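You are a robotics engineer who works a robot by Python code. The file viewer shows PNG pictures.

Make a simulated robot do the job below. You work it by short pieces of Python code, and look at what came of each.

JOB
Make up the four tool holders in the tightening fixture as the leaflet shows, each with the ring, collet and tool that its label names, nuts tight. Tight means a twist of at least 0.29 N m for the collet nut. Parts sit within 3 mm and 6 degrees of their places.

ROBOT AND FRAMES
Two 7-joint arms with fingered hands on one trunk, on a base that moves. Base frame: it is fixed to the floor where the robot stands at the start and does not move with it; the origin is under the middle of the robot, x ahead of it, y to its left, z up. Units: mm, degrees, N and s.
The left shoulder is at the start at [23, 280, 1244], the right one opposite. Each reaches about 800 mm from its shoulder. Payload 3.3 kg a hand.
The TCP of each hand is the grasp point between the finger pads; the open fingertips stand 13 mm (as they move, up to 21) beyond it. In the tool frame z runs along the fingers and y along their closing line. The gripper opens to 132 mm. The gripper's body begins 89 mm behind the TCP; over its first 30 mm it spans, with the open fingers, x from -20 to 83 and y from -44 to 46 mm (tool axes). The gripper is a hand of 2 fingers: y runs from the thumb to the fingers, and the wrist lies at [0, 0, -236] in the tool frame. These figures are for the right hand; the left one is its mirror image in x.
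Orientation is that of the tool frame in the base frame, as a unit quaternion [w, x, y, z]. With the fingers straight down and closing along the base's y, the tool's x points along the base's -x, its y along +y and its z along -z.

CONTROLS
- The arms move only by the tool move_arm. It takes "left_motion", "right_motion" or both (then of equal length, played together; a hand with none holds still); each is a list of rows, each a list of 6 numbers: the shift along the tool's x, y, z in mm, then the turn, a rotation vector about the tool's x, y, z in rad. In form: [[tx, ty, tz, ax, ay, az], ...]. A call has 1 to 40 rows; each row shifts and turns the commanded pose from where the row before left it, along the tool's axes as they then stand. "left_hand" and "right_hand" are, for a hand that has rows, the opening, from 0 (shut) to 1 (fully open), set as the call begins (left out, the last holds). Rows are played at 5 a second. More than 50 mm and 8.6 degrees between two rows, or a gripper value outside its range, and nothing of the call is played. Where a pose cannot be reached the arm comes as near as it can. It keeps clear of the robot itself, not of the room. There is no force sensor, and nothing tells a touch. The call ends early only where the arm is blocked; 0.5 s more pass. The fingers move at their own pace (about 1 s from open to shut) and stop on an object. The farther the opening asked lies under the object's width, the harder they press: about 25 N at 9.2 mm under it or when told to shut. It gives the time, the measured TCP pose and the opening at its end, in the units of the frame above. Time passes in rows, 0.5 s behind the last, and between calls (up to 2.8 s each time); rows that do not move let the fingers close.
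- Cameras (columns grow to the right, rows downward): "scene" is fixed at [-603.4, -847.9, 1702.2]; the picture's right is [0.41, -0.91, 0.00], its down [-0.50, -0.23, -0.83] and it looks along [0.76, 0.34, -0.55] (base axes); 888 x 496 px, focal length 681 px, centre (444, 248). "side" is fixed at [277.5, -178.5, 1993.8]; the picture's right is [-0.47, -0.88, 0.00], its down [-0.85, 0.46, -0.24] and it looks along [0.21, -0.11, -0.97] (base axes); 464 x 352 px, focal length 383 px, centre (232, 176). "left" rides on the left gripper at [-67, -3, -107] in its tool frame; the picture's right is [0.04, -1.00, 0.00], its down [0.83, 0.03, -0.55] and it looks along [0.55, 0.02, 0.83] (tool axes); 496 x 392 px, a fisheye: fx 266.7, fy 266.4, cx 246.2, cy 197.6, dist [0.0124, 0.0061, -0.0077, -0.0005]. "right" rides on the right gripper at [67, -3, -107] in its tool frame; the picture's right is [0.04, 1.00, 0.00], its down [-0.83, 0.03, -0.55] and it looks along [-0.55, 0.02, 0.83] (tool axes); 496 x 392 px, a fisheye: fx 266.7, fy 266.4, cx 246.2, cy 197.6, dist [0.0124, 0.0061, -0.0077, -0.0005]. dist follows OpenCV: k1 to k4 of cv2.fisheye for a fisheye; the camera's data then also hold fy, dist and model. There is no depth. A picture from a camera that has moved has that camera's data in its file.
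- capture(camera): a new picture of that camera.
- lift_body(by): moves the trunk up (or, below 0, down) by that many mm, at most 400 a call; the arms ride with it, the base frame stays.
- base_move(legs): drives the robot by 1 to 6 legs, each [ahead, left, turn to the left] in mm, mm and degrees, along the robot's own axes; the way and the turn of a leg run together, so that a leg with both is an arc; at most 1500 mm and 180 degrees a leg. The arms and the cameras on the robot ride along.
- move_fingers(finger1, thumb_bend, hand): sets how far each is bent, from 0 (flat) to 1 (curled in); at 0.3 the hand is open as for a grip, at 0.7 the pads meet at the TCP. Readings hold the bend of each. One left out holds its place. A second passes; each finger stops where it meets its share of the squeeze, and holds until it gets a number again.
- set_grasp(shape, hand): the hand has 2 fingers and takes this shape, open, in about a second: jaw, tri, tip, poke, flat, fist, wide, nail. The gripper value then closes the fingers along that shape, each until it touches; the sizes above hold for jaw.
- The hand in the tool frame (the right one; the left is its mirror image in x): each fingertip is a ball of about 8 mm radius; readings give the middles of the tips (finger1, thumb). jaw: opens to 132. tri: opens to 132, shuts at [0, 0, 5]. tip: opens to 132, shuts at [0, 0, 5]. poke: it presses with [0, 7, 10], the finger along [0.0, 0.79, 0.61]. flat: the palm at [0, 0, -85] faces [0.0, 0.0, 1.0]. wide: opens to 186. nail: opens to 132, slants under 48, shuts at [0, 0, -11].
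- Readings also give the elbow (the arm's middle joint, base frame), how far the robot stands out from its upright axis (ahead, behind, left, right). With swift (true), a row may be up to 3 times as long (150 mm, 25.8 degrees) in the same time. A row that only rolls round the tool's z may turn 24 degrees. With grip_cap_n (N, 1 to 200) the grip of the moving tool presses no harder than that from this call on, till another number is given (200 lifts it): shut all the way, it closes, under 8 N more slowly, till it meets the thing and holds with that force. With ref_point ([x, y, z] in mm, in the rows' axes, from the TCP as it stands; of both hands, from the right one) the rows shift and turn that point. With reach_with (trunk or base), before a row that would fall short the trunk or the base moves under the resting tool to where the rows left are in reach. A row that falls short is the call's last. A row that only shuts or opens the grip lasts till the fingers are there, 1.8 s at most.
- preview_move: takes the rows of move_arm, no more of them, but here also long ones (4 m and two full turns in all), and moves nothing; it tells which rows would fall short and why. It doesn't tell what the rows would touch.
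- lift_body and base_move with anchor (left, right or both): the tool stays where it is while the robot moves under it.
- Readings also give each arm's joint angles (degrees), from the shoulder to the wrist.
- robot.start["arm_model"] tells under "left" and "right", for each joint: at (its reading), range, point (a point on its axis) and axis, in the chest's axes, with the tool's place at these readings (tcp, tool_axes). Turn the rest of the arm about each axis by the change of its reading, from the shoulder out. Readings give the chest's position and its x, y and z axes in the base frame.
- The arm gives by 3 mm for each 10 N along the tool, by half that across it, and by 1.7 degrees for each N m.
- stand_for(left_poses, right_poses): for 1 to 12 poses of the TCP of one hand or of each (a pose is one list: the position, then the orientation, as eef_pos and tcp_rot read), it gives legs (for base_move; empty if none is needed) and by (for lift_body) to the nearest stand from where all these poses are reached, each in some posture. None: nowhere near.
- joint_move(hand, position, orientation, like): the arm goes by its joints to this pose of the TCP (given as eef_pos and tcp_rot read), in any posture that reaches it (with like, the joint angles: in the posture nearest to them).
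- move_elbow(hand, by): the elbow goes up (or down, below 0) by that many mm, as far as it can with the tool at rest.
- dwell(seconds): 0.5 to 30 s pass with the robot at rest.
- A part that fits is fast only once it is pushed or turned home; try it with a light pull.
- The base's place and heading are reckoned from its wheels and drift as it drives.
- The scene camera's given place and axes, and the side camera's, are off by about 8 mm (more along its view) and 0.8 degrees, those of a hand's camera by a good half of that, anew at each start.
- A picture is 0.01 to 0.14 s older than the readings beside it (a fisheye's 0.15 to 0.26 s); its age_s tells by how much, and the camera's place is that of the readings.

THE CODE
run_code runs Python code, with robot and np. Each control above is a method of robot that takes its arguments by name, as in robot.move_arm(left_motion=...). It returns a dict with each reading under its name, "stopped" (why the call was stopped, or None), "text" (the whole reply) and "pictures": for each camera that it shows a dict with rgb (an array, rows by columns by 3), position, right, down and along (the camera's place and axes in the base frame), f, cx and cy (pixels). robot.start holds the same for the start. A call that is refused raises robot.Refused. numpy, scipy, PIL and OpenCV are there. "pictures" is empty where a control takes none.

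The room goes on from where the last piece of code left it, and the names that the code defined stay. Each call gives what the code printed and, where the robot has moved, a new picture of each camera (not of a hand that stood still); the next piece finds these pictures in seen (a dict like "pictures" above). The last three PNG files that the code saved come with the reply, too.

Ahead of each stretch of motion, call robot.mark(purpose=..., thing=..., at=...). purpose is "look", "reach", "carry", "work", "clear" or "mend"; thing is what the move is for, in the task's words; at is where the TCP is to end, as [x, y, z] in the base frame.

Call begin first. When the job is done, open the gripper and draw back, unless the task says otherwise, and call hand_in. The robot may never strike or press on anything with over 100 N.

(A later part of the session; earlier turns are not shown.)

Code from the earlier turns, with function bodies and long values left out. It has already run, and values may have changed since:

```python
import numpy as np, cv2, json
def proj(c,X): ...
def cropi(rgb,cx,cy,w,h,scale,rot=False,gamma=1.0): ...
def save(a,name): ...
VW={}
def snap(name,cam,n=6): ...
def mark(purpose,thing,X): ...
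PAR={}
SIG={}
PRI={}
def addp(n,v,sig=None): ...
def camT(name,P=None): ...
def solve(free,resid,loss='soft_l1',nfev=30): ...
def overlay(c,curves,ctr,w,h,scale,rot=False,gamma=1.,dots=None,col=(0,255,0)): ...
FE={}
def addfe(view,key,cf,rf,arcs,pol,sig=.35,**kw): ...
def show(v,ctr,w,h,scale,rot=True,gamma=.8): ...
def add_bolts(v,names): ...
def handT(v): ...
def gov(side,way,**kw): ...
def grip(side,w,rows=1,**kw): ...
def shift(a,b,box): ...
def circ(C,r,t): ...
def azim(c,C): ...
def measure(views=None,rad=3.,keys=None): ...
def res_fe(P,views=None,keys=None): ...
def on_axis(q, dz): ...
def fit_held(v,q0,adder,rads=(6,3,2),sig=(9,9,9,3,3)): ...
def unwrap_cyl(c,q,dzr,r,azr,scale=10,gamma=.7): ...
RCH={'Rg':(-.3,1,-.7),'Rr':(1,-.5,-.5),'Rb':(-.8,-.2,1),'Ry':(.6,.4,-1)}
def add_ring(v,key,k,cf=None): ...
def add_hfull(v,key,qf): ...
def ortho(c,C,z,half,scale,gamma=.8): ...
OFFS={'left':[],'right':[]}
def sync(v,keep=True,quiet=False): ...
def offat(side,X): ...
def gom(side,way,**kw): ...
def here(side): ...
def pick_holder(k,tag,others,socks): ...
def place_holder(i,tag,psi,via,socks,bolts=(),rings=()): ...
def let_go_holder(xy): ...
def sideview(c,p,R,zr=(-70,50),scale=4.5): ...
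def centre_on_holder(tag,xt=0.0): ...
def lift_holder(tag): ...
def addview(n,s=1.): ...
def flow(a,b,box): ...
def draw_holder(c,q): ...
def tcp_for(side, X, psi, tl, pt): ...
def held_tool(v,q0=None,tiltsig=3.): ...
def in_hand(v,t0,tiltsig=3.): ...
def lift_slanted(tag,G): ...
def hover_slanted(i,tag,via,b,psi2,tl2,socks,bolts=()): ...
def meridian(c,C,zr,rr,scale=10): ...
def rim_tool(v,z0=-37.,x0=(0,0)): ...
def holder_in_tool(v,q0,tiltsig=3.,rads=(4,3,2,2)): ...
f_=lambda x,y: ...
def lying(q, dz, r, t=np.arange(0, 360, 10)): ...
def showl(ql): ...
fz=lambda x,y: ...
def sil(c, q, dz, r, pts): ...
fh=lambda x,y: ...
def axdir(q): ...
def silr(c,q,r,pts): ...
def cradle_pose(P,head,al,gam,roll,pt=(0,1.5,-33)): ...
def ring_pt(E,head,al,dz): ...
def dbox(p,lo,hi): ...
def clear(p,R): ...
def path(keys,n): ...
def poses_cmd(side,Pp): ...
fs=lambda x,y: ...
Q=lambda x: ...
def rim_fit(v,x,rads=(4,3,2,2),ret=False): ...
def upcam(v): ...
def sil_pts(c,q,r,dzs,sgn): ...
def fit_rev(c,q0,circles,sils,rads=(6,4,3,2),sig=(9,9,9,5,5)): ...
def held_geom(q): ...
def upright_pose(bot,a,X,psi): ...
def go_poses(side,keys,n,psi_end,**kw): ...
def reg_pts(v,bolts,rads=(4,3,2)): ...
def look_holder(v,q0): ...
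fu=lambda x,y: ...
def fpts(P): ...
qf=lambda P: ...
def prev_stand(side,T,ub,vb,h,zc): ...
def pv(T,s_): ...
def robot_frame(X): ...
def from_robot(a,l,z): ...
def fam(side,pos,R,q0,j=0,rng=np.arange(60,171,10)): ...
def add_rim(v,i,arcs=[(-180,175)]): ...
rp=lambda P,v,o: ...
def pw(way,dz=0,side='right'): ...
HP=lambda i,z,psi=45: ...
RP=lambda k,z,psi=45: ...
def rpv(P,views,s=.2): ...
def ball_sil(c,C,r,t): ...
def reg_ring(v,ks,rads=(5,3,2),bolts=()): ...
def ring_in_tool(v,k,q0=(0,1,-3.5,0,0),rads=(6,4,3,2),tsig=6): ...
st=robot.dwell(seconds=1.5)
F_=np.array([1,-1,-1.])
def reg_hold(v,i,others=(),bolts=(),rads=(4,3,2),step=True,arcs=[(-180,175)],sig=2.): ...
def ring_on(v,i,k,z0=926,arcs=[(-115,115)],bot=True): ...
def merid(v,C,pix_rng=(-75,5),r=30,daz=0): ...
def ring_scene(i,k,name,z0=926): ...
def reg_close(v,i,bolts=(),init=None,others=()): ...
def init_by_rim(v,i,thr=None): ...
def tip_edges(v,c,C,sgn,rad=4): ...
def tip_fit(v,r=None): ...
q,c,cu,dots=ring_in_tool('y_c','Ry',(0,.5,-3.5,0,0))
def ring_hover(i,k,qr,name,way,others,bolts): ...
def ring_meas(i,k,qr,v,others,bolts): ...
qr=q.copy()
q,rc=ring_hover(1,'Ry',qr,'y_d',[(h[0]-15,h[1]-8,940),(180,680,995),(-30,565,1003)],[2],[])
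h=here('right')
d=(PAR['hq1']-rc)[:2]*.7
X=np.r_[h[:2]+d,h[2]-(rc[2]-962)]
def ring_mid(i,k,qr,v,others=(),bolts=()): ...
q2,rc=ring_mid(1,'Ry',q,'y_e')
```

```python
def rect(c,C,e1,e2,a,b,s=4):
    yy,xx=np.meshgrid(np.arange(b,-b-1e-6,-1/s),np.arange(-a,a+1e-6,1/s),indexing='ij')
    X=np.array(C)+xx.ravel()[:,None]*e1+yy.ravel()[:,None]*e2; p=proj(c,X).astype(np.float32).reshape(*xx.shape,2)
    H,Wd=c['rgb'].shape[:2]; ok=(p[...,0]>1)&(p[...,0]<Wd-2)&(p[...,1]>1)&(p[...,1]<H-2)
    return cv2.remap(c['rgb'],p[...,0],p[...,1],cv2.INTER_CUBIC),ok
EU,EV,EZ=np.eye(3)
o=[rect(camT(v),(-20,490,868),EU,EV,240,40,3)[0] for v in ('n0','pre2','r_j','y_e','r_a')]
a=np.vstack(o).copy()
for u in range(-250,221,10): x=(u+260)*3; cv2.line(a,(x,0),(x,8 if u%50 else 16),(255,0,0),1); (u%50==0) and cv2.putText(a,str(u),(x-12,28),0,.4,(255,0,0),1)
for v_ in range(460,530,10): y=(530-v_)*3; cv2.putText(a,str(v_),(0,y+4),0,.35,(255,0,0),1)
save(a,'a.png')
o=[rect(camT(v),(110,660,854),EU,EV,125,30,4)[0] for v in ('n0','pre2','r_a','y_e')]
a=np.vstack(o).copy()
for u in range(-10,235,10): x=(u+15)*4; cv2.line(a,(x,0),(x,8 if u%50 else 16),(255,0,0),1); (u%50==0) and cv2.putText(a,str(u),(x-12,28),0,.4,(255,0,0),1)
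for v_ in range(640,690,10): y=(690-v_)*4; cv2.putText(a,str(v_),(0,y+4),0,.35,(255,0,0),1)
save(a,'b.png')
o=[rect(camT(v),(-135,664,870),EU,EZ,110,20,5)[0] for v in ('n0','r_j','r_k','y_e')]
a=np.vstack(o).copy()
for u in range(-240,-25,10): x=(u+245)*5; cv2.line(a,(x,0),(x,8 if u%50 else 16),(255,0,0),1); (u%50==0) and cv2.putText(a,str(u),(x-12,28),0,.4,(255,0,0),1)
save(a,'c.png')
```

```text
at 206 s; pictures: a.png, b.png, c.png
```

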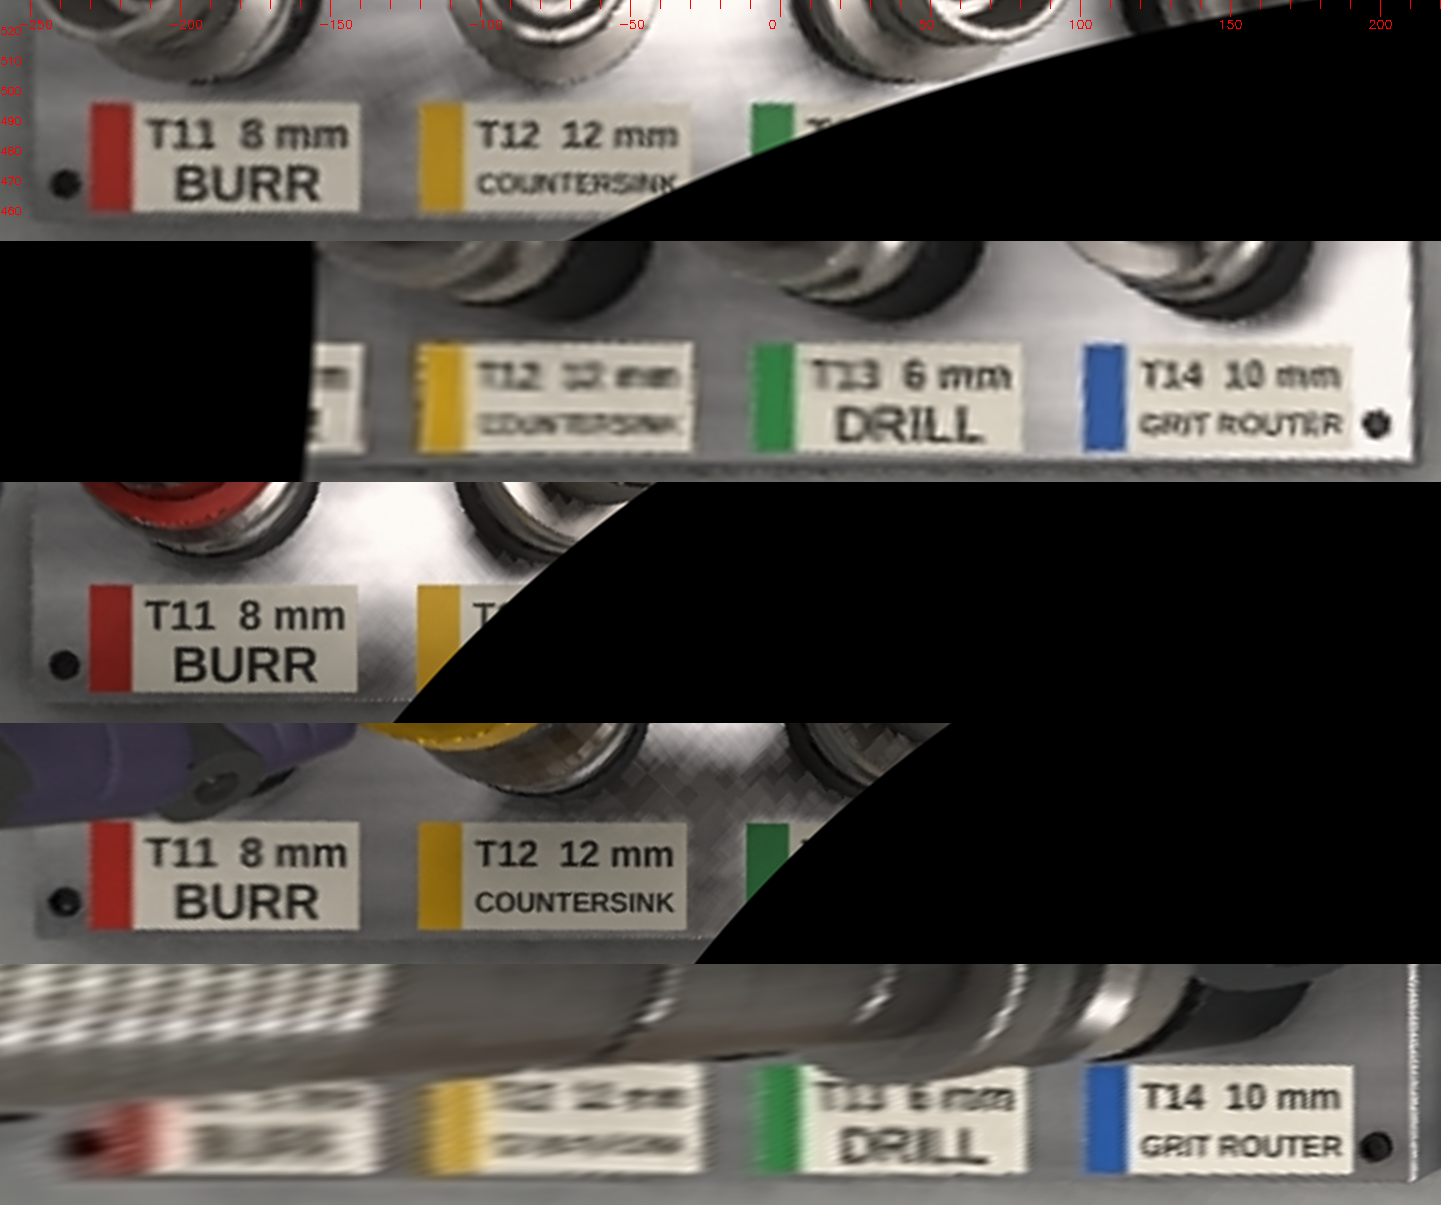

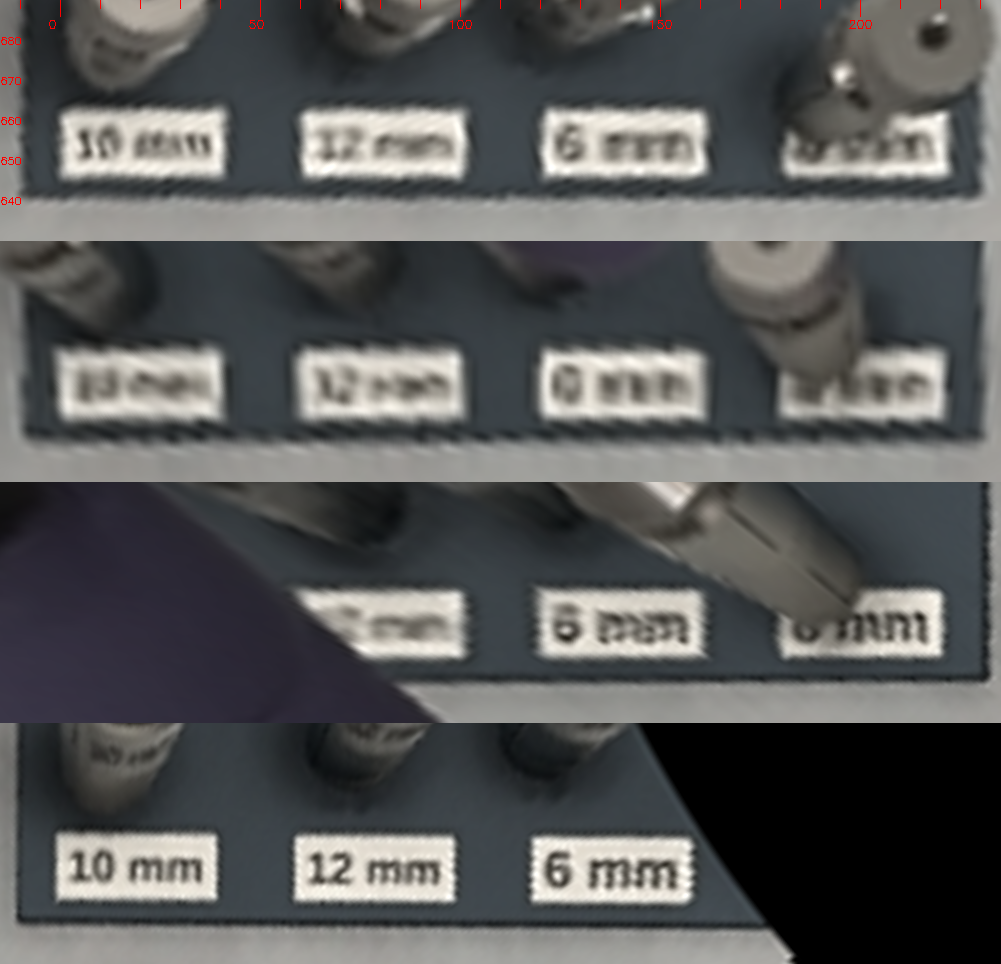

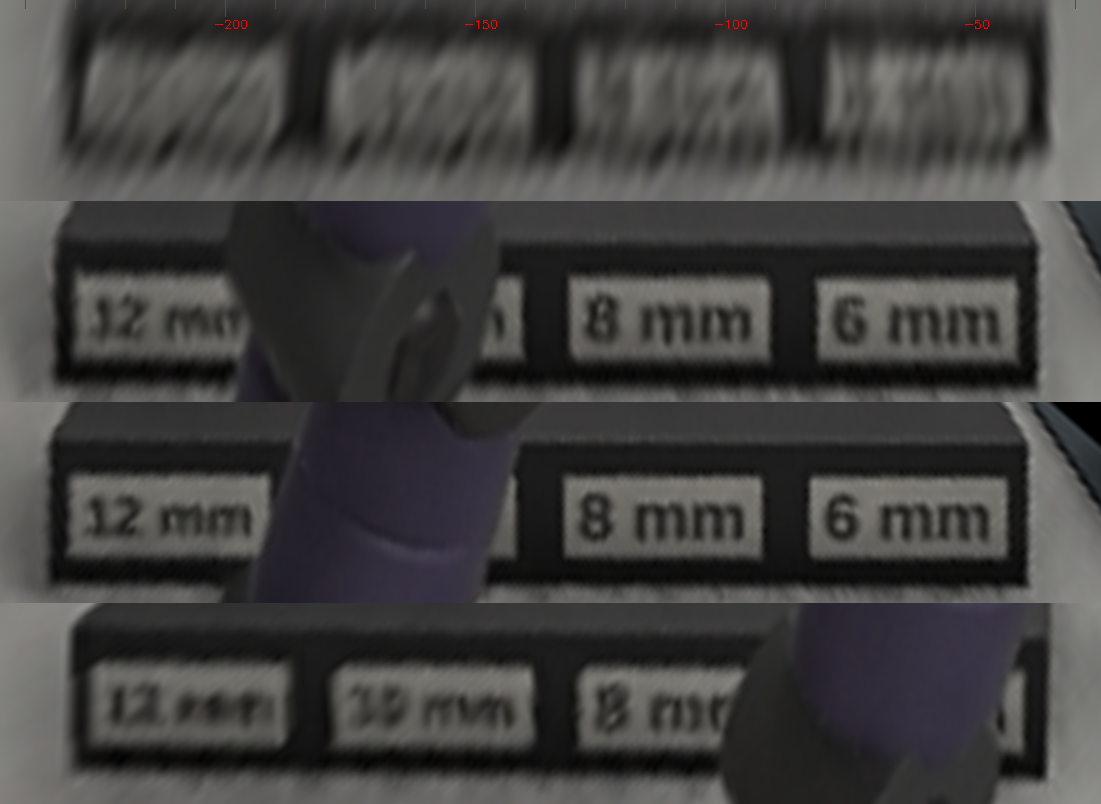

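```python
PT={}; PO={}
def gray(a,s): 
    g=a.astype(np.float32).mean(2); return cv2.GaussianBlur(g,(0,0),s)
def def_patch(n,C,e1,e2,a,b,ref,sig=(2,2,2)):
    c=camT(ref); im,ok=rect(c,C,e1,e2,a,b,4); assert ok.all(),n
    if 'p'+n not in PAR: addp('p'+n,C,sig)
    PT[n]=dict(e1=e1,e2=e2,a=a,b=b,tex=im,ref=ref); PO[ref,n]=(proj(c,C)[0],.12)
def track(v,names=None,m=5,thr=.8,verbose=False):
    c=camT(v); got=[]
    for n,t in PT.items():
        if names and n not in names: continue
        if t['ref']==v: got.append(n); continue
        PO.pop((v,n),None); C=PAR['p'+n]; d=c['position']-C; D=np.linalg.norm(d); cs=abs(d@np.cross(t['e1'],t['e2']))/D
        if (C-c['position'])@c['R'][:,2]<.3*D or cs<.28: continue
        im,ok=rect(c,C,t['e1'],t['e2'],t['a']+m,t['b']+m,4)
        if not ok[4*m-4:-4*m+4,4*m-4:-4*m+4].all(): continue
        px=D/c['f']; s=max(1.5,4*.5*px/np.sqrt(cs))
        r=cv2.matchTemplate(gray(im,s*.6),gray(t['tex'],s),cv2.TM_CCOEFF_NORMED); j,i=np.unravel_index(r.argmax(),r.shape)
        if r.max()<thr or not(0<j<r.shape[0]-1 and 0<i<r.shape[1]-1): continue
        pk=lambda a,b,c:.5*(a-c)/(a-2*b+c)
        dx=(i+pk(*r[j,i-1:i+2]))/4-m; dy=-((j+pk(*r[j-1:j+2,i]))/4-m)
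        PO[v,n]=(proj(c,C+dx*t['e1']+dy*t['e2'])[0],.12+2*(1-r.max())); got.append(n+(':%.2f'%r.max() if verbose else ''))
    return got
def res_pa(P,views):
    out=[np.zeros(0)]
    for v in views:
        o=[(k[1],x) for k,x in PO.items() if k[0]==v]
        if o: out.append(((proj(camT(v,P),[P['p'+n] for n,x in o])-[x[0] for n,x in o])/np.array([x[1] for n,x in o])[:,None]).ravel())
    return np.concatenate(out)
for i,ref in enumerate(('r_j','y_e','pre2','r_a')):
    u0=-230+110.29*i
    def_patch('L%da'%i,(u0+33,477.5,868.3),EU,EV,16,15,ref,(2,2,.5)); def_patch('L%db'%i,(u0+71,477.5,868.3),EU,EV,16,15,ref,(2,2,.5))
for i,u in enumerate((19,78.5,138)): def_patch('M%d'%i,(u,653.5,854),EU,EV,23,10,'y_e',(3,3,.7))
def_patch('M3',(213,654,854),EU,EV,11,11,'r_a',(3,3,.7))
for i,(u,z,ref) in enumerate(((-211.5,867,'r_k'),(-158.5,869,'y_e'),(-112.5,867,'r_k'),(-63.5,867,'r_k'))): def_patch('K%d'%i,(u,664,z),EU,EZ,21,10,ref,(3,3,3))
BV=['pre2','n0','r_a','r_b','r_d','r_g','r_j','r_k','r_o','r_q','y_a','y_b','y_d','y_e']
for v in BV: print(v,track(v,verbose=True))
```

```text
Traceback (most recent call last):
  File "code139", line 33, in <module>
    for i,u in enumerate((19,78.5,138)): def_patch('M%d'%i,(u,653.5,854),EU,EV,23,10,'y_e',(3,3,.7))
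                                         ~~~~~~~~~^^^^^^^^^^^^^^^^^^^^^^^^^^^^^^^^^^^^^^^^^^^^^^^^^^
  File "code139", line 5, in def_patch
    c=camT(ref); im,ok=rect(c,C,e1,e2,a,b,4); assert ok.all(),n
                                                     ~~~~~~^^
AssertionError: M2
at 206 s; pictures: none, as the robot has not moved
```

```python
def_patch('M2',(133,653.5,854),EU,EV,17,10,'y_e',(3,3,.7))
def_patch('M3',(213,654,854),EU,EV,11,11,'r_a',(3,3,.7))
for i,(u,z,ref) in enumerate(((-211.5,867,'r_k'),(-158.5,869,'y_e'),(-112.5,867,'r_k'),(-63.5,867,'r_k'))): def_patch('K%d'%i,(u,664,z),EU,EZ,21,10,ref,(3,3,3))
BV=['pre2','n0','r_a','r_b','r_d','r_g','r_j','r_k','r_o','r_q','y_a','y_b','y_d','y_e']
for v in BV: print(v,track(v,verbose=True))
import time
def bundle(views,extra=(),keys=('K0r','K1r','K2r','K3r','R'),nfev=12):
    t0=time.time()
    def rs(P):
        out=[res_pa(P,views),rpv(P,views,.3)]
        for v in views:
            fs=[f for k,f in FE.items() if k[0]==v and len(f.get('t',[])) and k[1].startswith(keys)]
            if fs:
                X=np.concatenate([circ(f['cf'](P),f['rf'](P),f['t']) for f in fs])
                out.append(((proj(camT(v,P),X)-np.concatenate([f['p'] for f in fs]))*np.concatenate([f['n']/f['sig']/2 for f in fs])).sum(1))
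        return np.concatenate(out)
    s=solve(['v_'+v for v in views]+list(extra),rs,nfev=nfev); print('t',round(time.time()-t0,1),'patch res',np.median(np.abs(res_pa(PAR,views)))); return s
for v in BV:
    PRI['v_'+v]=np.r_[3.5,-.3,2,0,0,0]; SIG['v_'+v]=np.r_[3,3,3,.4,.4,.4]
addp('rimr',[16.24],.5)
def add_rim(v,i,arcs=[(-180,175)]):
    addfe(v,'K%dr'%i,lambda P:P['hq%d'%i],lambda P:P['rimr'][0],arcs,1,thr=6,mask=False)
for k,f in FE.items():
    if k[0] in BV and k[1][0]=='K' and k[1][2]=='r': f['rf']=lambda P:P['rimr'][0]
for i in range(4): SIG['hq%d'%i]=np.r_[1,1,1.]
ex=['p'+n for n in PT]+['hq%d'%i for i in range(4)]+['rimr','Rgeo']+['x'+k for k in RCH]
s=bundle(BV,ex)
for k in s: print(k,PAR[k],s[k][:3])
```

```text
pre2 ['L1a:0.94', 'L1b:0.95', 'L2a', 'L2b', 'L3a:0.98', 'L3b:0.97', 'M0:0.96', 'M1:0.96', 'M2:0.95', 'M3:0.97', 'K2:0.95']
n0 ['L0a:0.97', 'L0b:0.94', 'L1a:0.94', 'M0:0.98', 'M1:0.98', 'M2:0.96', 'M3:0.93', 'K2:0.82', 'K3:0.84']
r_a ['L2a:0.81', 'L2b:0.86', 'L3a', 'L3b', 'M2:0.97', 'M3']
r_b ['M2:0.97', 'M3:0.98']
r_d ['L1a:0.91', 'L1b:0.95', 'L2b:0.85', 'L3a:0.98', 'L3b:0.98', 'M2:0.96', 'M3:0.98']
r_g ['L0a:0.98', 'L0b:0.99', 'M0:0.99', 'K2:0.98', 'K3:0.99']
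r_j ['L0a', 'L0b', 'M0:0.99', 'K2:0.98', 'K3:0.98']
r_k ['L0a:0.99', 'L0b:0.99', 'K0', 'K2', 'K3']
r_o ['L0a:0.99', 'L0b:0.99', 'K2:0.99', 'K3:0.99']
r_q ['L0a:0.98', 'L0b:0.99', 'K0:0.81', 'K2:0.99', 'K3:0.99']
y_a ['M1:0.95', 'M3:0.97']
y_b ['M0:0.91', 'M3:0.97']
y_d ['L0a:0.96', 'L0b:0.94', 'L1a:0.97', 'L1b:0.98', 'M0:0.99', 'M1:0.99', 'M2:0.98', 'K0:0.96', 'K1:0.96']
y_e ['L0a:0.97', 'L0b:0.95', 'L1a', 'L1b', 'M0', 'M1', 'M2', 'K0:0.96', 'K1']
t 16.1 patch res 0.12483318077760873
v_pre2 [ 1.23 -2.32  3.93  0.15 -0.03 -0.13] [0.8  0.78 0.87]
v_n0 [ 1.07 -1.13  3.32  0.17 -0.07  0.05] [0.69 0.7  0.39]
v_r_a [ 4.78  0.63  2.96 -0.06 -0.01  0.17] [0.4  0.36 0.42]
v_r_b [ 6.24  2.25  3.8  -0.15 -0.12  0.21] [0.39 0.31 0.37]
v_r_d [ 5.49  0.88  0.95 -0.1  -0.09  0.07] [0.38 0.37 0.43]
v_r_g [ 2.49 -1.88  2.84  0.22  0.08  0.12] [0.58 0.39 0.32]
v_r_j [ 5.41 -1.57  2.83  0.23  0.35  0.14] [0.46 0.38 0.31]
v_r_k [ 4.66 -1.58  3.04  0.21  0.29  0.08] [0.35 0.3  0.3 ]
v_r_o [ 5.5  -1.23  2.99  0.25  0.39  0.13] [0.38 0.32 0.3 ]
v_r_q [ 5.69 -1.94  2.94  0.12  0.39  0.17] [0.36 0.31 0.3 ]
v_y_a [ 5.87  1.03  2.58 -0.11 -0.14  0.08] [0.46 0.57 0.39]
v_y_b [ 5.85  0.98  2.73  0.05 -0.26  0.04] [0.44 0.54 0.36]
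v_y_d [ 5.15 -1.28  3.74  0.06  0.22  0.14] [0.47 0.37 0.29]
v_y_e [ 4.41 -0.04  3.14  0.11  0.18  0.15] [0.42 0.34 0.26]
pL0a [-196.73  477.5   868.3 ] [0.18 0.11 0.39]
pL0b [-158.49  477.52  868.17] [0.17 0.12 0.37]
pL1a [-86.27 476.41 868.09] [0.24 0.16 0.38]
pL1b [-47.84 476.52 868.01] [0.24 0.17 0.35]
pL2a [ 23.26 477.85 868.25] [0.49 0.27 0.44]
pL2b [ 61.3  477.81 868.22] [0.43 0.23 0.37]
pL3a [132.89 477.3  868.16] [0.39 0.19 0.28]
pL3b [171.34 477.38 868.19] [0.37 0.2  0.29]
pM0 [ 20.02 654.29 854.26] [0.26 0.32 0.35]
pM1 [ 80.19 654.76 854.16] [0.28 0.32 0.32]
pM2 [135.34 655.08 854.27] [0.27 0.31 0.25]
pM3 [213.7  654.16 854.7 ] [0.29 0.32 0.27]
pK0 [-210.89  666.32  866.76] [0.42 0.56 0.65]
pK1 [-159.09  664.29  869.02] [1.16 1.53 1.88]
pK2 [-110.39  666.06  866.9 ] [0.27 0.5  0.58]
pK3 [-60.4  666.31 866.56] [0.4  0.72 0.85]
hq0 [-185.36  535.9   970.83] [0.31 0.2  0.38]
hq1 [-75.34 535.97 970.47] [0.3  0.23 0.3 ]
hq2 [ 34.68 536.31 970.21] [0.32 0.23 0.36]
hq3 [144.83 536.32 970.13] [0.54 0.46 0.83]
rimr [16.5] [0.04]
Rgeo [865.39  28.05  21.56 855.81] [0.32 0.07 0.06]
xRg [306.14 496.44] [0.3  0.24]
xRr [314.23 585.1 ] [0.31 0.27]
xRb [310.46 662.99] [0.34 0.39]
xRy [313.28 750.68] [0.37 0.56]
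at 206 s; pictures: none, as the robot has not moved
```

```python
PAR['Hg'][1]=16.5
for v in BV: track(v)
for k in PO: PO[k]=(PO[k][0],PO[k][1]*.6)
s=bundle(BV,ex,nfev=6)
for k in ['hq%d'%i for i in range(4)]+['rimr','Rgeo']: print(k,PAR[k])
q,c,cu,dots=ring_in_tool('y_c','Ry',qr); qy=q.copy(); q,c,cu,dots=ring_in_tool('y_d','Ry',qr)
for v in ('y_d','y_e'):
    p,R=handT(v); print(v,p,p+R@(qy[:3]*F_)-PAR['hq1'],p+R@(q[:3]*F_)-PAR['hq1'])
OFFS['right']=[o for o in OFFS['right'] if abs(o[0][0]+74)>10]; sync('y_e')
```

```text
t 13.7 patch res 0.16827103272448893
hq0 [-185.34  535.9   970.98]
hq1 [-75.28 535.98 970.59]
hq2 [ 34.74 536.33 970.34]
hq3 [144.77 536.33 970.18]
rimr [16.49]
Rgeo [865.27  28.07  21.59 855.68]
y_c ring in hand (x, -y, up) [ 0.82 -2.35 -3.97  0.97 -0.21] 0.18
y_d ring in hand (x, -y, up) [ 0.6  -2.35 -4.46  1.46 -0.27] 0.38
y_d [-73.89 538.5  993.15] [ 0.31  0.28 18.59] [ 0.15  0.44 18.1 ]
y_e [-75.27 538.99 966.63] [-1.07  0.77 -7.93] [-1.23  0.92 -8.42]
sync y_e hand [-75.27 538.99 966.63] OFF [ 3.63 -1.15  4.54] rot [0.07 0.09 0.18]
at 206 s; pictures: none, as the robot has not moved
```

```python
h=here('right'); X=np.r_[h[0]+1.1,h[1]-.8,928.6+4.2-3]
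gov('right',[(X[0],X[1],h[2]-6),(X[0],X[1],945),tuple(X)],vmax=8,post=1); print(st['right_fingertips'])
snap('y_f','right',3)
def reg2(v,rims=(),init=None,arcs=None,quiet=False,names=None):
    """register a right-camera picture on the label landmarks, then on holder rims"""
    addp('v_'+v,np.r_[3.5,-.3,2.5,0,0,0] if init is None else init,np.r_[3,3,3,.4,.4,.4])
    for k in [k for k in FE if k[0]==v]: del FE[k]
    for m in (7,3):
        got=track(v,names,m=m,thr=.85); solve(['v_'+v],lambda P:res_pa(P,[v]))
    for i in rims: add_rim(v,i,*([arcs] if arcs and i==rims[0] else []))
    if rims:
        for rad in (2.5,1.5):
            measure([v],rad); s=solve(['v_'+v],lambda P:np.r_[res_pa(P,[v]),res_fe(P,[v])/2])
    if not quiet: print(v,got,PAR['v_'+v],'res',np.round(np.median(np.abs(res_pa(PAR,[v]))),2),np.round(np.median(np.abs(res_fe(PAR,[v])))*.35,2) if rims else '','hand',handT(v)[0])
reg2('y_f',[1])
o=[ring_scene(1,'Ry','s_yf')]
save(np.hstack([cv2.resize(o[0],(560,800)),cropi(VW['y_f']['rgb'],242,180,150,200,4,True,.8)]),'a.png')
```

```text
right cmd [-77.8  539.34 925.26  45.     0.  ] read-cmd [ 0.18 -1.02  3.94] rot [ 0.08 -0.08  0.02] w 48.4 J [80, 13, -114, 93, -64, -11, 56] zc 1389.0 stop None
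[[0.0, 34.1, 4.5], [-0.4, -30.4, 3.5]]
y_f ['L0a', 'L0b', 'L1a', 'L1b', 'M0', 'M1', 'K0', 'K1', 'K2'] [5.34 0.25 2.67 0.16 0.15 0.13] res 0.28 0.32 hand [-74.38 537.48 931.19]
s_yf Ry ring top [-75.41 534.99 927.11  -0.48  -0.26] 0.26
at 207 s; pictures: scene, right, side, a.png
```

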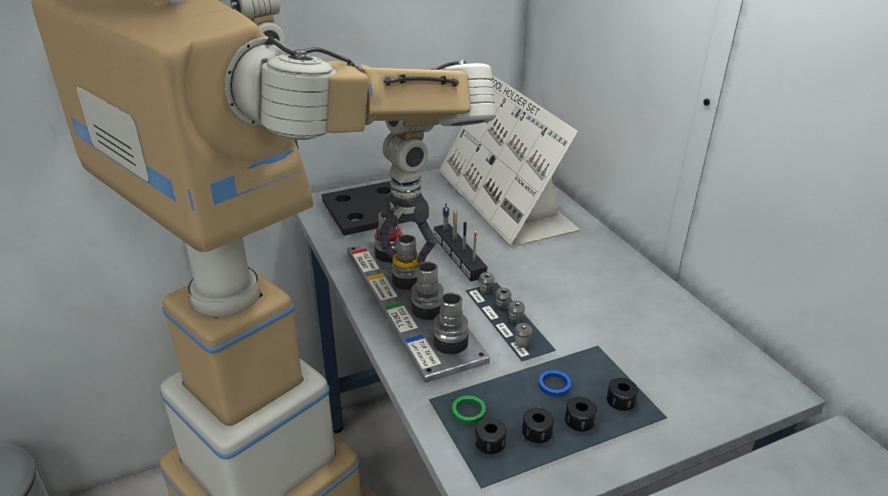

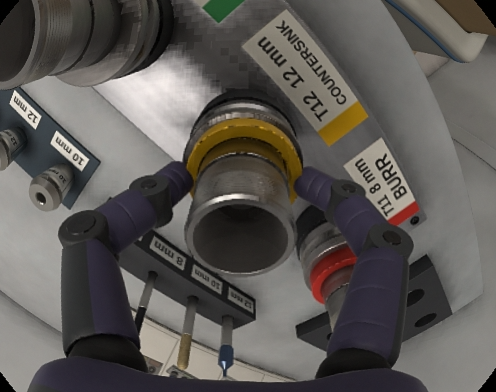

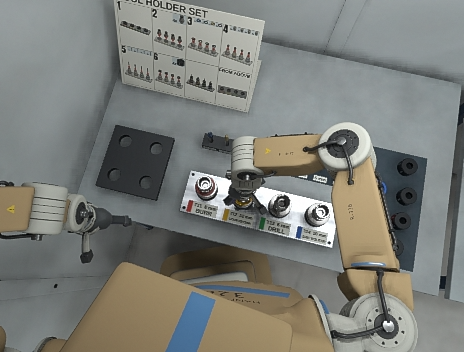

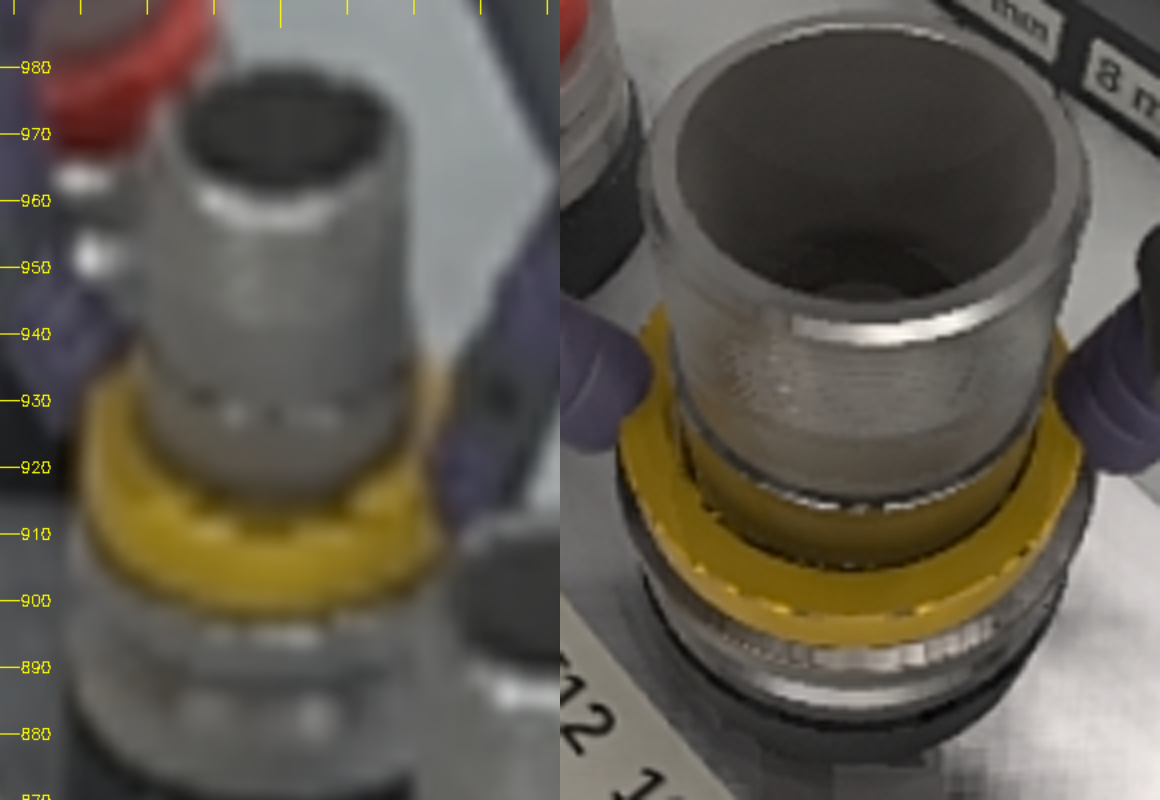

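```python
def off_from(v,cmd): return (handT(v)[0],handT(v)[0]-np.array(cmd))
OFFS['right']=[off_from('r_a',[314.73,585.05,902.22]),off_from('r_b',[310.65,585.95,868.24]),off_from('r_o',[-187.22,535.71,945.6]),off_from('y_a',[308.52,750.94,879.85]),off_from('y_d',[-78.02,539.9,989.74]),off_from('y_e',[-78.9,540.14,962.09])]
print([o[1] for o in OFFS['right']])
def ring_reach(k,name,way,others):
    Xy=tcp_for('right',np.r_[PAR['x'+k],868.],45,0,(0,-.5,0)); h=here('right')
    mark('clear','ring',(h[0],h[1],995)); gov('right',[(h[0],h[1],h[2]+3)],pre=1,hand=64/132,quiet=True)
    mark('reach',{'Rb':'blue ring','Rg':'green ring'}[k],Xy)
    gom('right',[(h[0],h[1],980)]+way+[(Xy[0],Xy[1],905),(Xy[0],Xy[1],884)],hand=68/132,post=1)
    snap(name,'right',4); addp('v_'+name,np.r_[5,.5,3,0,0,0],np.r_[3,3,3,.4,.4,.4])
    for j in [k]+others: add_ring(name,j,j)
    for rad in (5,3,2):
        measure([name],rad); rad<5 and track(name,thr=.88); solve(['v_'+name],lambda P:np.r_[res_fe(P,[name])/2,res_pa(P,[name])])
    print(PAR['v_'+name],[k[1] for k in PO if k[0]==name],np.median(np.abs(res_fe(PAR,[name])))*.35); sync(name); return Xy
h=here('right')
Xy=ring_reach('Rb','b_a',[(h[0]+40,h[1]+15,1012),(150,615,1000),(285,655,945)],[])
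save(show('b_a',(248,170),400,300,2.5),'a.png')
```

```text
[array([ 5.04, -1.97,  4.28]), array([ 4.24, -1.28,  4.89]), array([ 3.68, -1.81,  4.02]), array([ 8.99, -0.61,  2.82]), array([ 4.13, -1.4 ,  3.41]), array([ 3.63, -1.15,  4.54])]
right cmd [304.37 663.97 879.94  45.     0.  ] read-cmd [ 1.65 -0.69  1.76] rot [ 0.08 -0.08  0.02] w 67.2 J [72, 63, -120, 72, -43, 5, -9] zc 1392.0 stop None
[ 6.79  0.74  3.69 -0.3  -0.18  0.02] ['M3'] 0.08339928278594368
sync b_a hand [310.86 663.27 883.91] OFF [ 6.5  -0.7   3.97] rot [-0.33 -0.27  0.05]
at 213 s; pictures: scene, right, side, a.png
```

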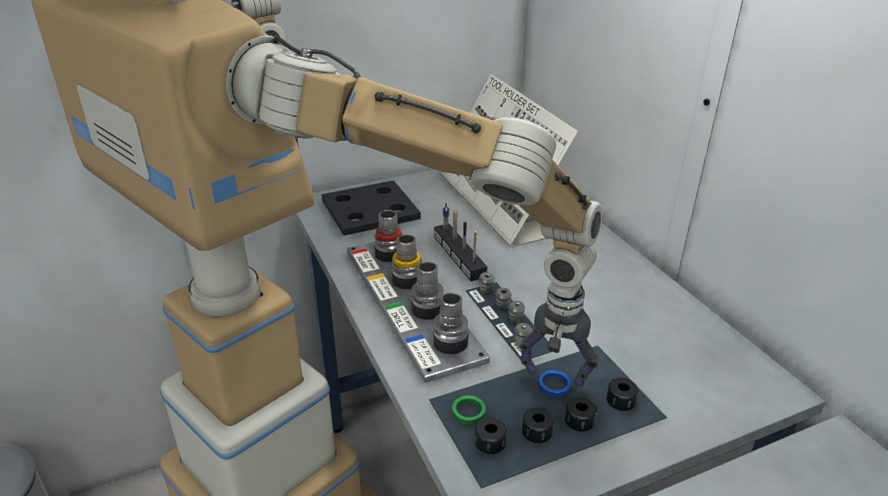

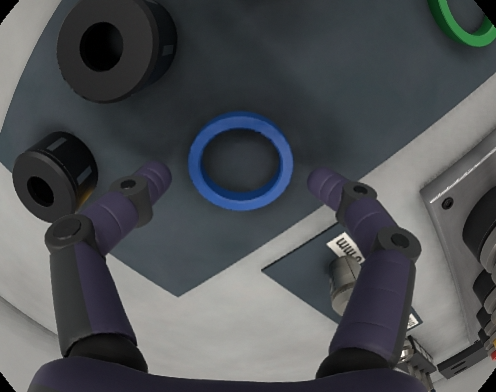

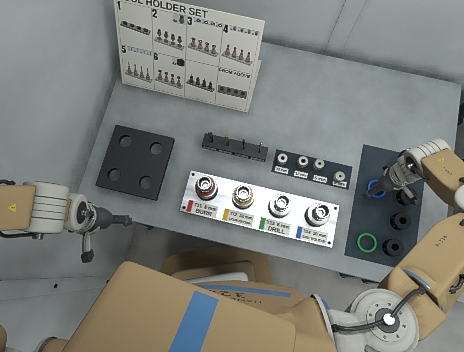

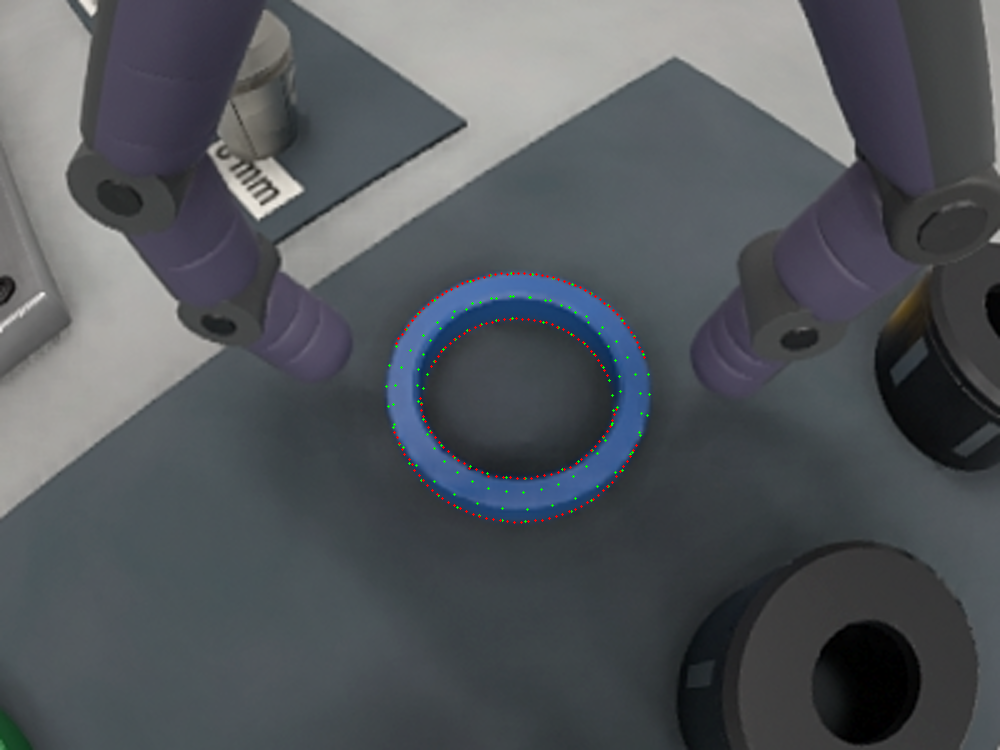

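```python
def ring_pick(k,name,Xy,i):
    gov('right',[(Xy[0],Xy[1],875),tuple(Xy)],vmax=8,quiet=True)
    grip('right',0,1); print(st['right_fingertips'])
    if st['right_width']>45:
        mark('carry',{'Rb':'blue ring','Rg':'green ring'}[k],HP(i,930))
        h=here('right'); gov('right',[(h[0],h[1],h[2]+22)],vmax=14); print(st['right_fingertips'])
    snap(name,'right',3); q,c,cu,dots=ring_in_tool(name,k,(0,.5,-3.5,0,0)); save(overlay(c,cu,(242,175),220,140,4,True,.8,dots),'a.png'); return q
qr=ring_pick('Rb','b_b',Xy,3)
```

```text
right cmd [303.72 663.36 864.03  45.     0.  ] read-cmd [0.14 0.67 2.37] rot [-0.08  0.08  0.02] w 50.0 J [69, 61, -120, 69, -41, 6, -9] zc 1391.9 stop None
[[0.8, 36.0, 4.9], [0.3, -30.0, 4.2]]
right cmd [303.72 663.36 886.03  45.     0.  ] read-cmd [ 1.7  -1.96  2.47] rot [ 0.16 -0.    0.02] w 49.9 J [75, 66, -120, 75, -46, 4, -10] zc 1382.7 stop None
[[0.8, 36.0, 4.9], [-0.1, -29.2, 4.4]]
b_b ring in hand (x, -y, up) [ 2.46 -3.63 -3.83  0.89 -0.52] 0.27
at 216 s; pictures: scene, right, side, a.png
```

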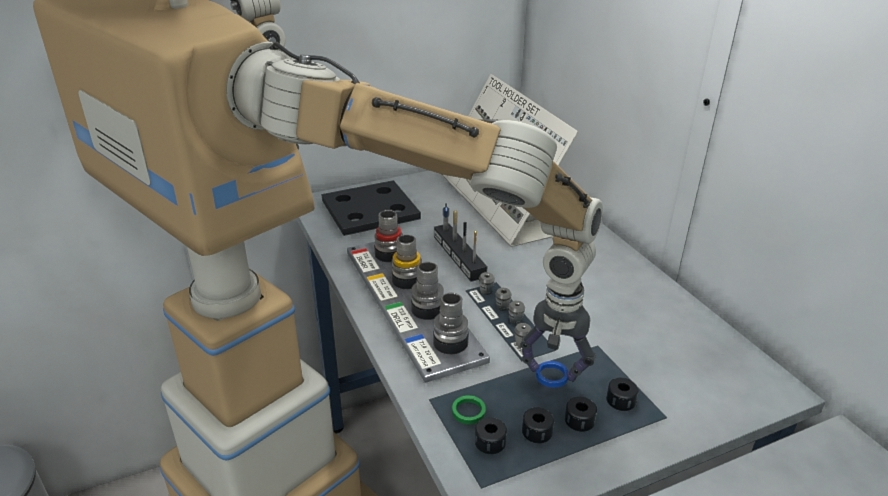

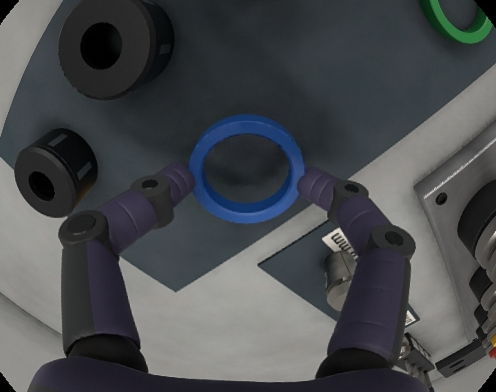

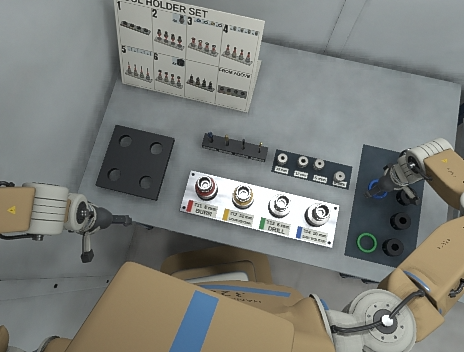

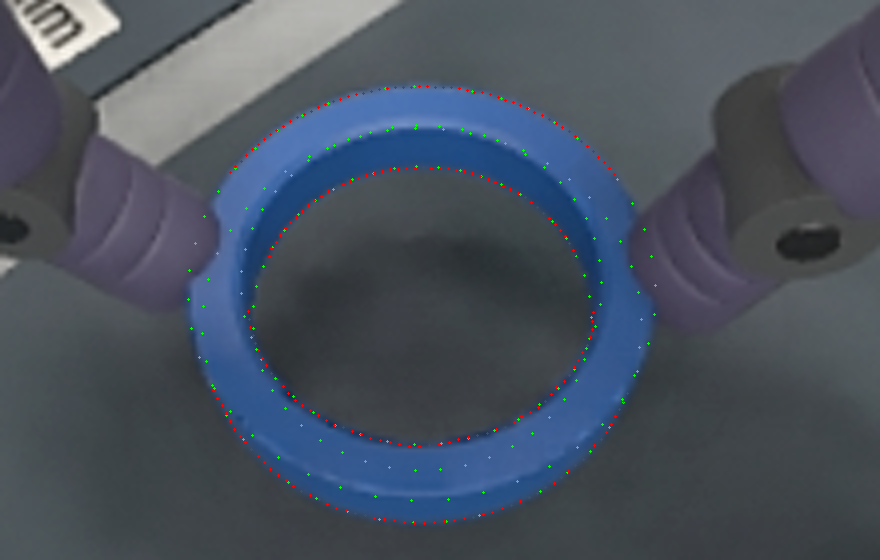

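```python
def ring_hover(i,k,qr,v,way):
    X=tcp_for('right',np.r_[PAR['hq%d'%i][:2],970.5+12+6],45,0,qr[:3]*F_)
    gom('right',way+[tuple(X)],vmax=42,post=3)
    snap(v,'right',4); q,c,cu,dots=ring_in_tool(v,k,qr); reg2(v,[i],init=np.r_[5,-.5,3,.1,.1,.1],arcs=[(105,255)]); sync(v)
    p,R=handT(v); q=(q+qr)/2 if np.abs(q-qr)[:3].max()<1.2 else q; rc=p+R@(q[:3]*F_); print('ring - holder',rc-PAR['hq%d'%i])
    save(np.hstack([show(v,(248,140),400,275,2.4),overlay(c,cu,(242,175),150,165,4,True,.8,dots)]),'a.png'); return q,rc
h=here('right')
q,rc=ring_hover(3,'Rb',qr,'b_c',[(h[0]-15,h[1]-5,935),(215,610,992),(165,555,1000)])
```

```text
right cmd [140.58 541.94 988.24  45.     0.  ] read-cmd [ 2.34 -1.07  1.56] rot [ 0.08 -0.08  0.02] w 49.8 J [88, 61, -112, 129, -71, -16, 43] zc 1382.8 stop None
b_c ring in hand (x, -y, up) [ 2.79 -3.79 -4.29  1.66 -0.85] 0.31
b_c ['L0a', 'L1b', 'L2a', 'L2b', 'L3a', 'L3b', 'M0', 'M1', 'M3', 'K0', 'K1', 'K2', 'K3'] [5.83 0.06 2.42 0.17 0.09 0.17] res 0.46 0.35 hand [144.88 539.78 992.25]
sync b_c hand [144.88 539.78 992.25] OFF [ 4.3  -2.16  4.  ] rot [0.05 0.11 0.18]
ring - holder [-0.65 -1.02 18.  ]
at 218 s; pictures: scene, right, side, a.png
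```

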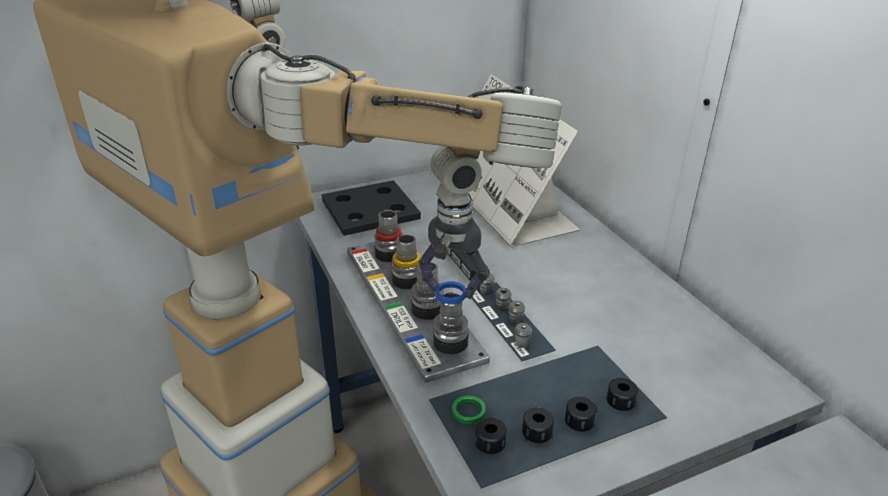

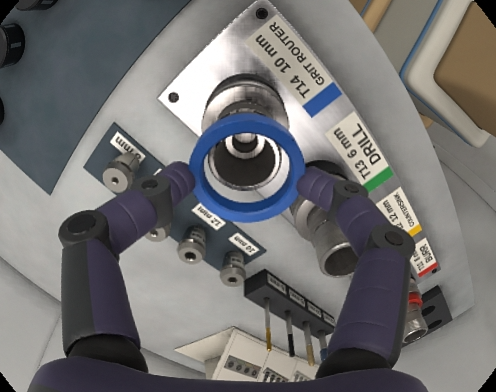

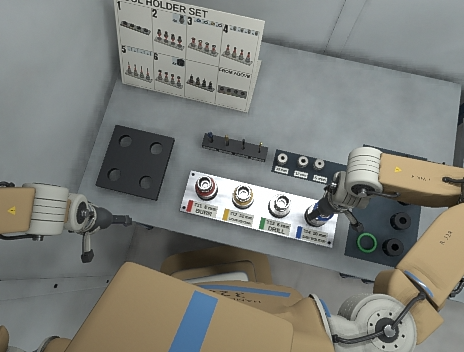

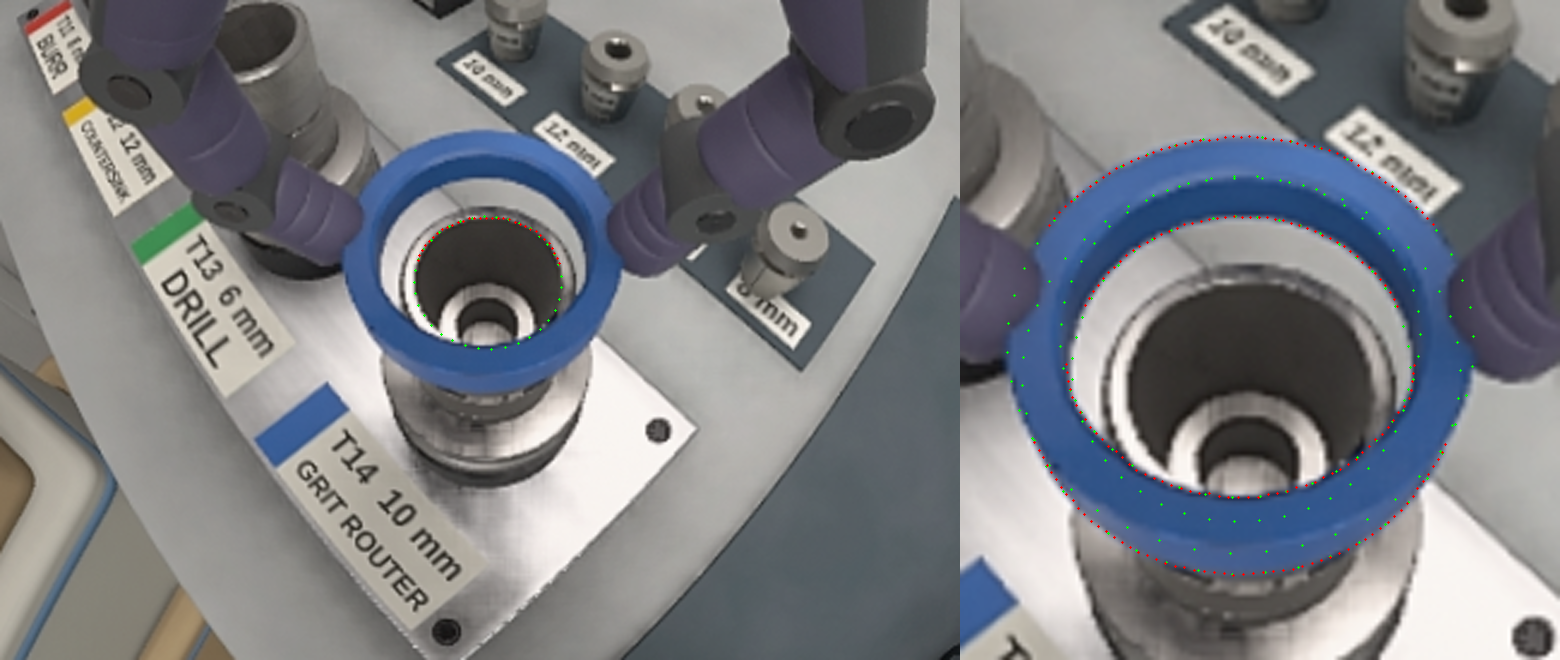

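```python
def ring_down(i,k,q,rc,v):
    h=here('right'); X=np.r_[h[:2]+(PAR['hq%d'%i]-rc)[:2],928-q[2]-3.5]
    gov('right',[(X[0],X[1],h[2]-5),(X[0],X[1],945),tuple(X)],vmax=9,post=1); print(st['right_fingertips'])
    snap(v,'right',3); reg2(v,[i],init=np.r_[5,-.5,3,.1,.1,.1]); print('ring top about',handT(v)[0][2]+q[2],'hand above aim',handT(v)[0]-X)
    o=ring_scene(i,k,'s_'+v); save(np.hstack([cv2.resize(o,(560,800)),cropi(VW[v]['rgb'],242,180,150,200,4,True,.8)]),'a.png')
ring_down(3,'Rb',q,rc,'b_d')
```

```text
right cmd [141.23 542.96 924.56  45.     0.  ] read-cmd [ 0.34 -0.75  4.44] rot [0.17 0.16 0.02] w 49.7 J [78, 58, -116, 118, -60, -22, 33] zc 1384.6 stop None
[[0.0, 35.0, 4.1], [-0.1, -29.2, 4.4]]
b_d ['L0a', 'L0b', 'L1a', 'L2a', 'L2b', 'L3a', 'L3b', 'M0', 'M3', 'K1', 'K2', 'K3'] [ 4.72 -0.3   2.41 -0.01  0.04  0.11] res 0.32 0.28 hand [144.87 541.03 930.58]
ring top about 926.5180111669239 hand above aim [-0.65  0.23  2.02]
s_b_d Rb ring top [144.65 536.02 927.    -0.2    0.29] 0.29
at 220 s; pictures: scene, right, side, a.png
```

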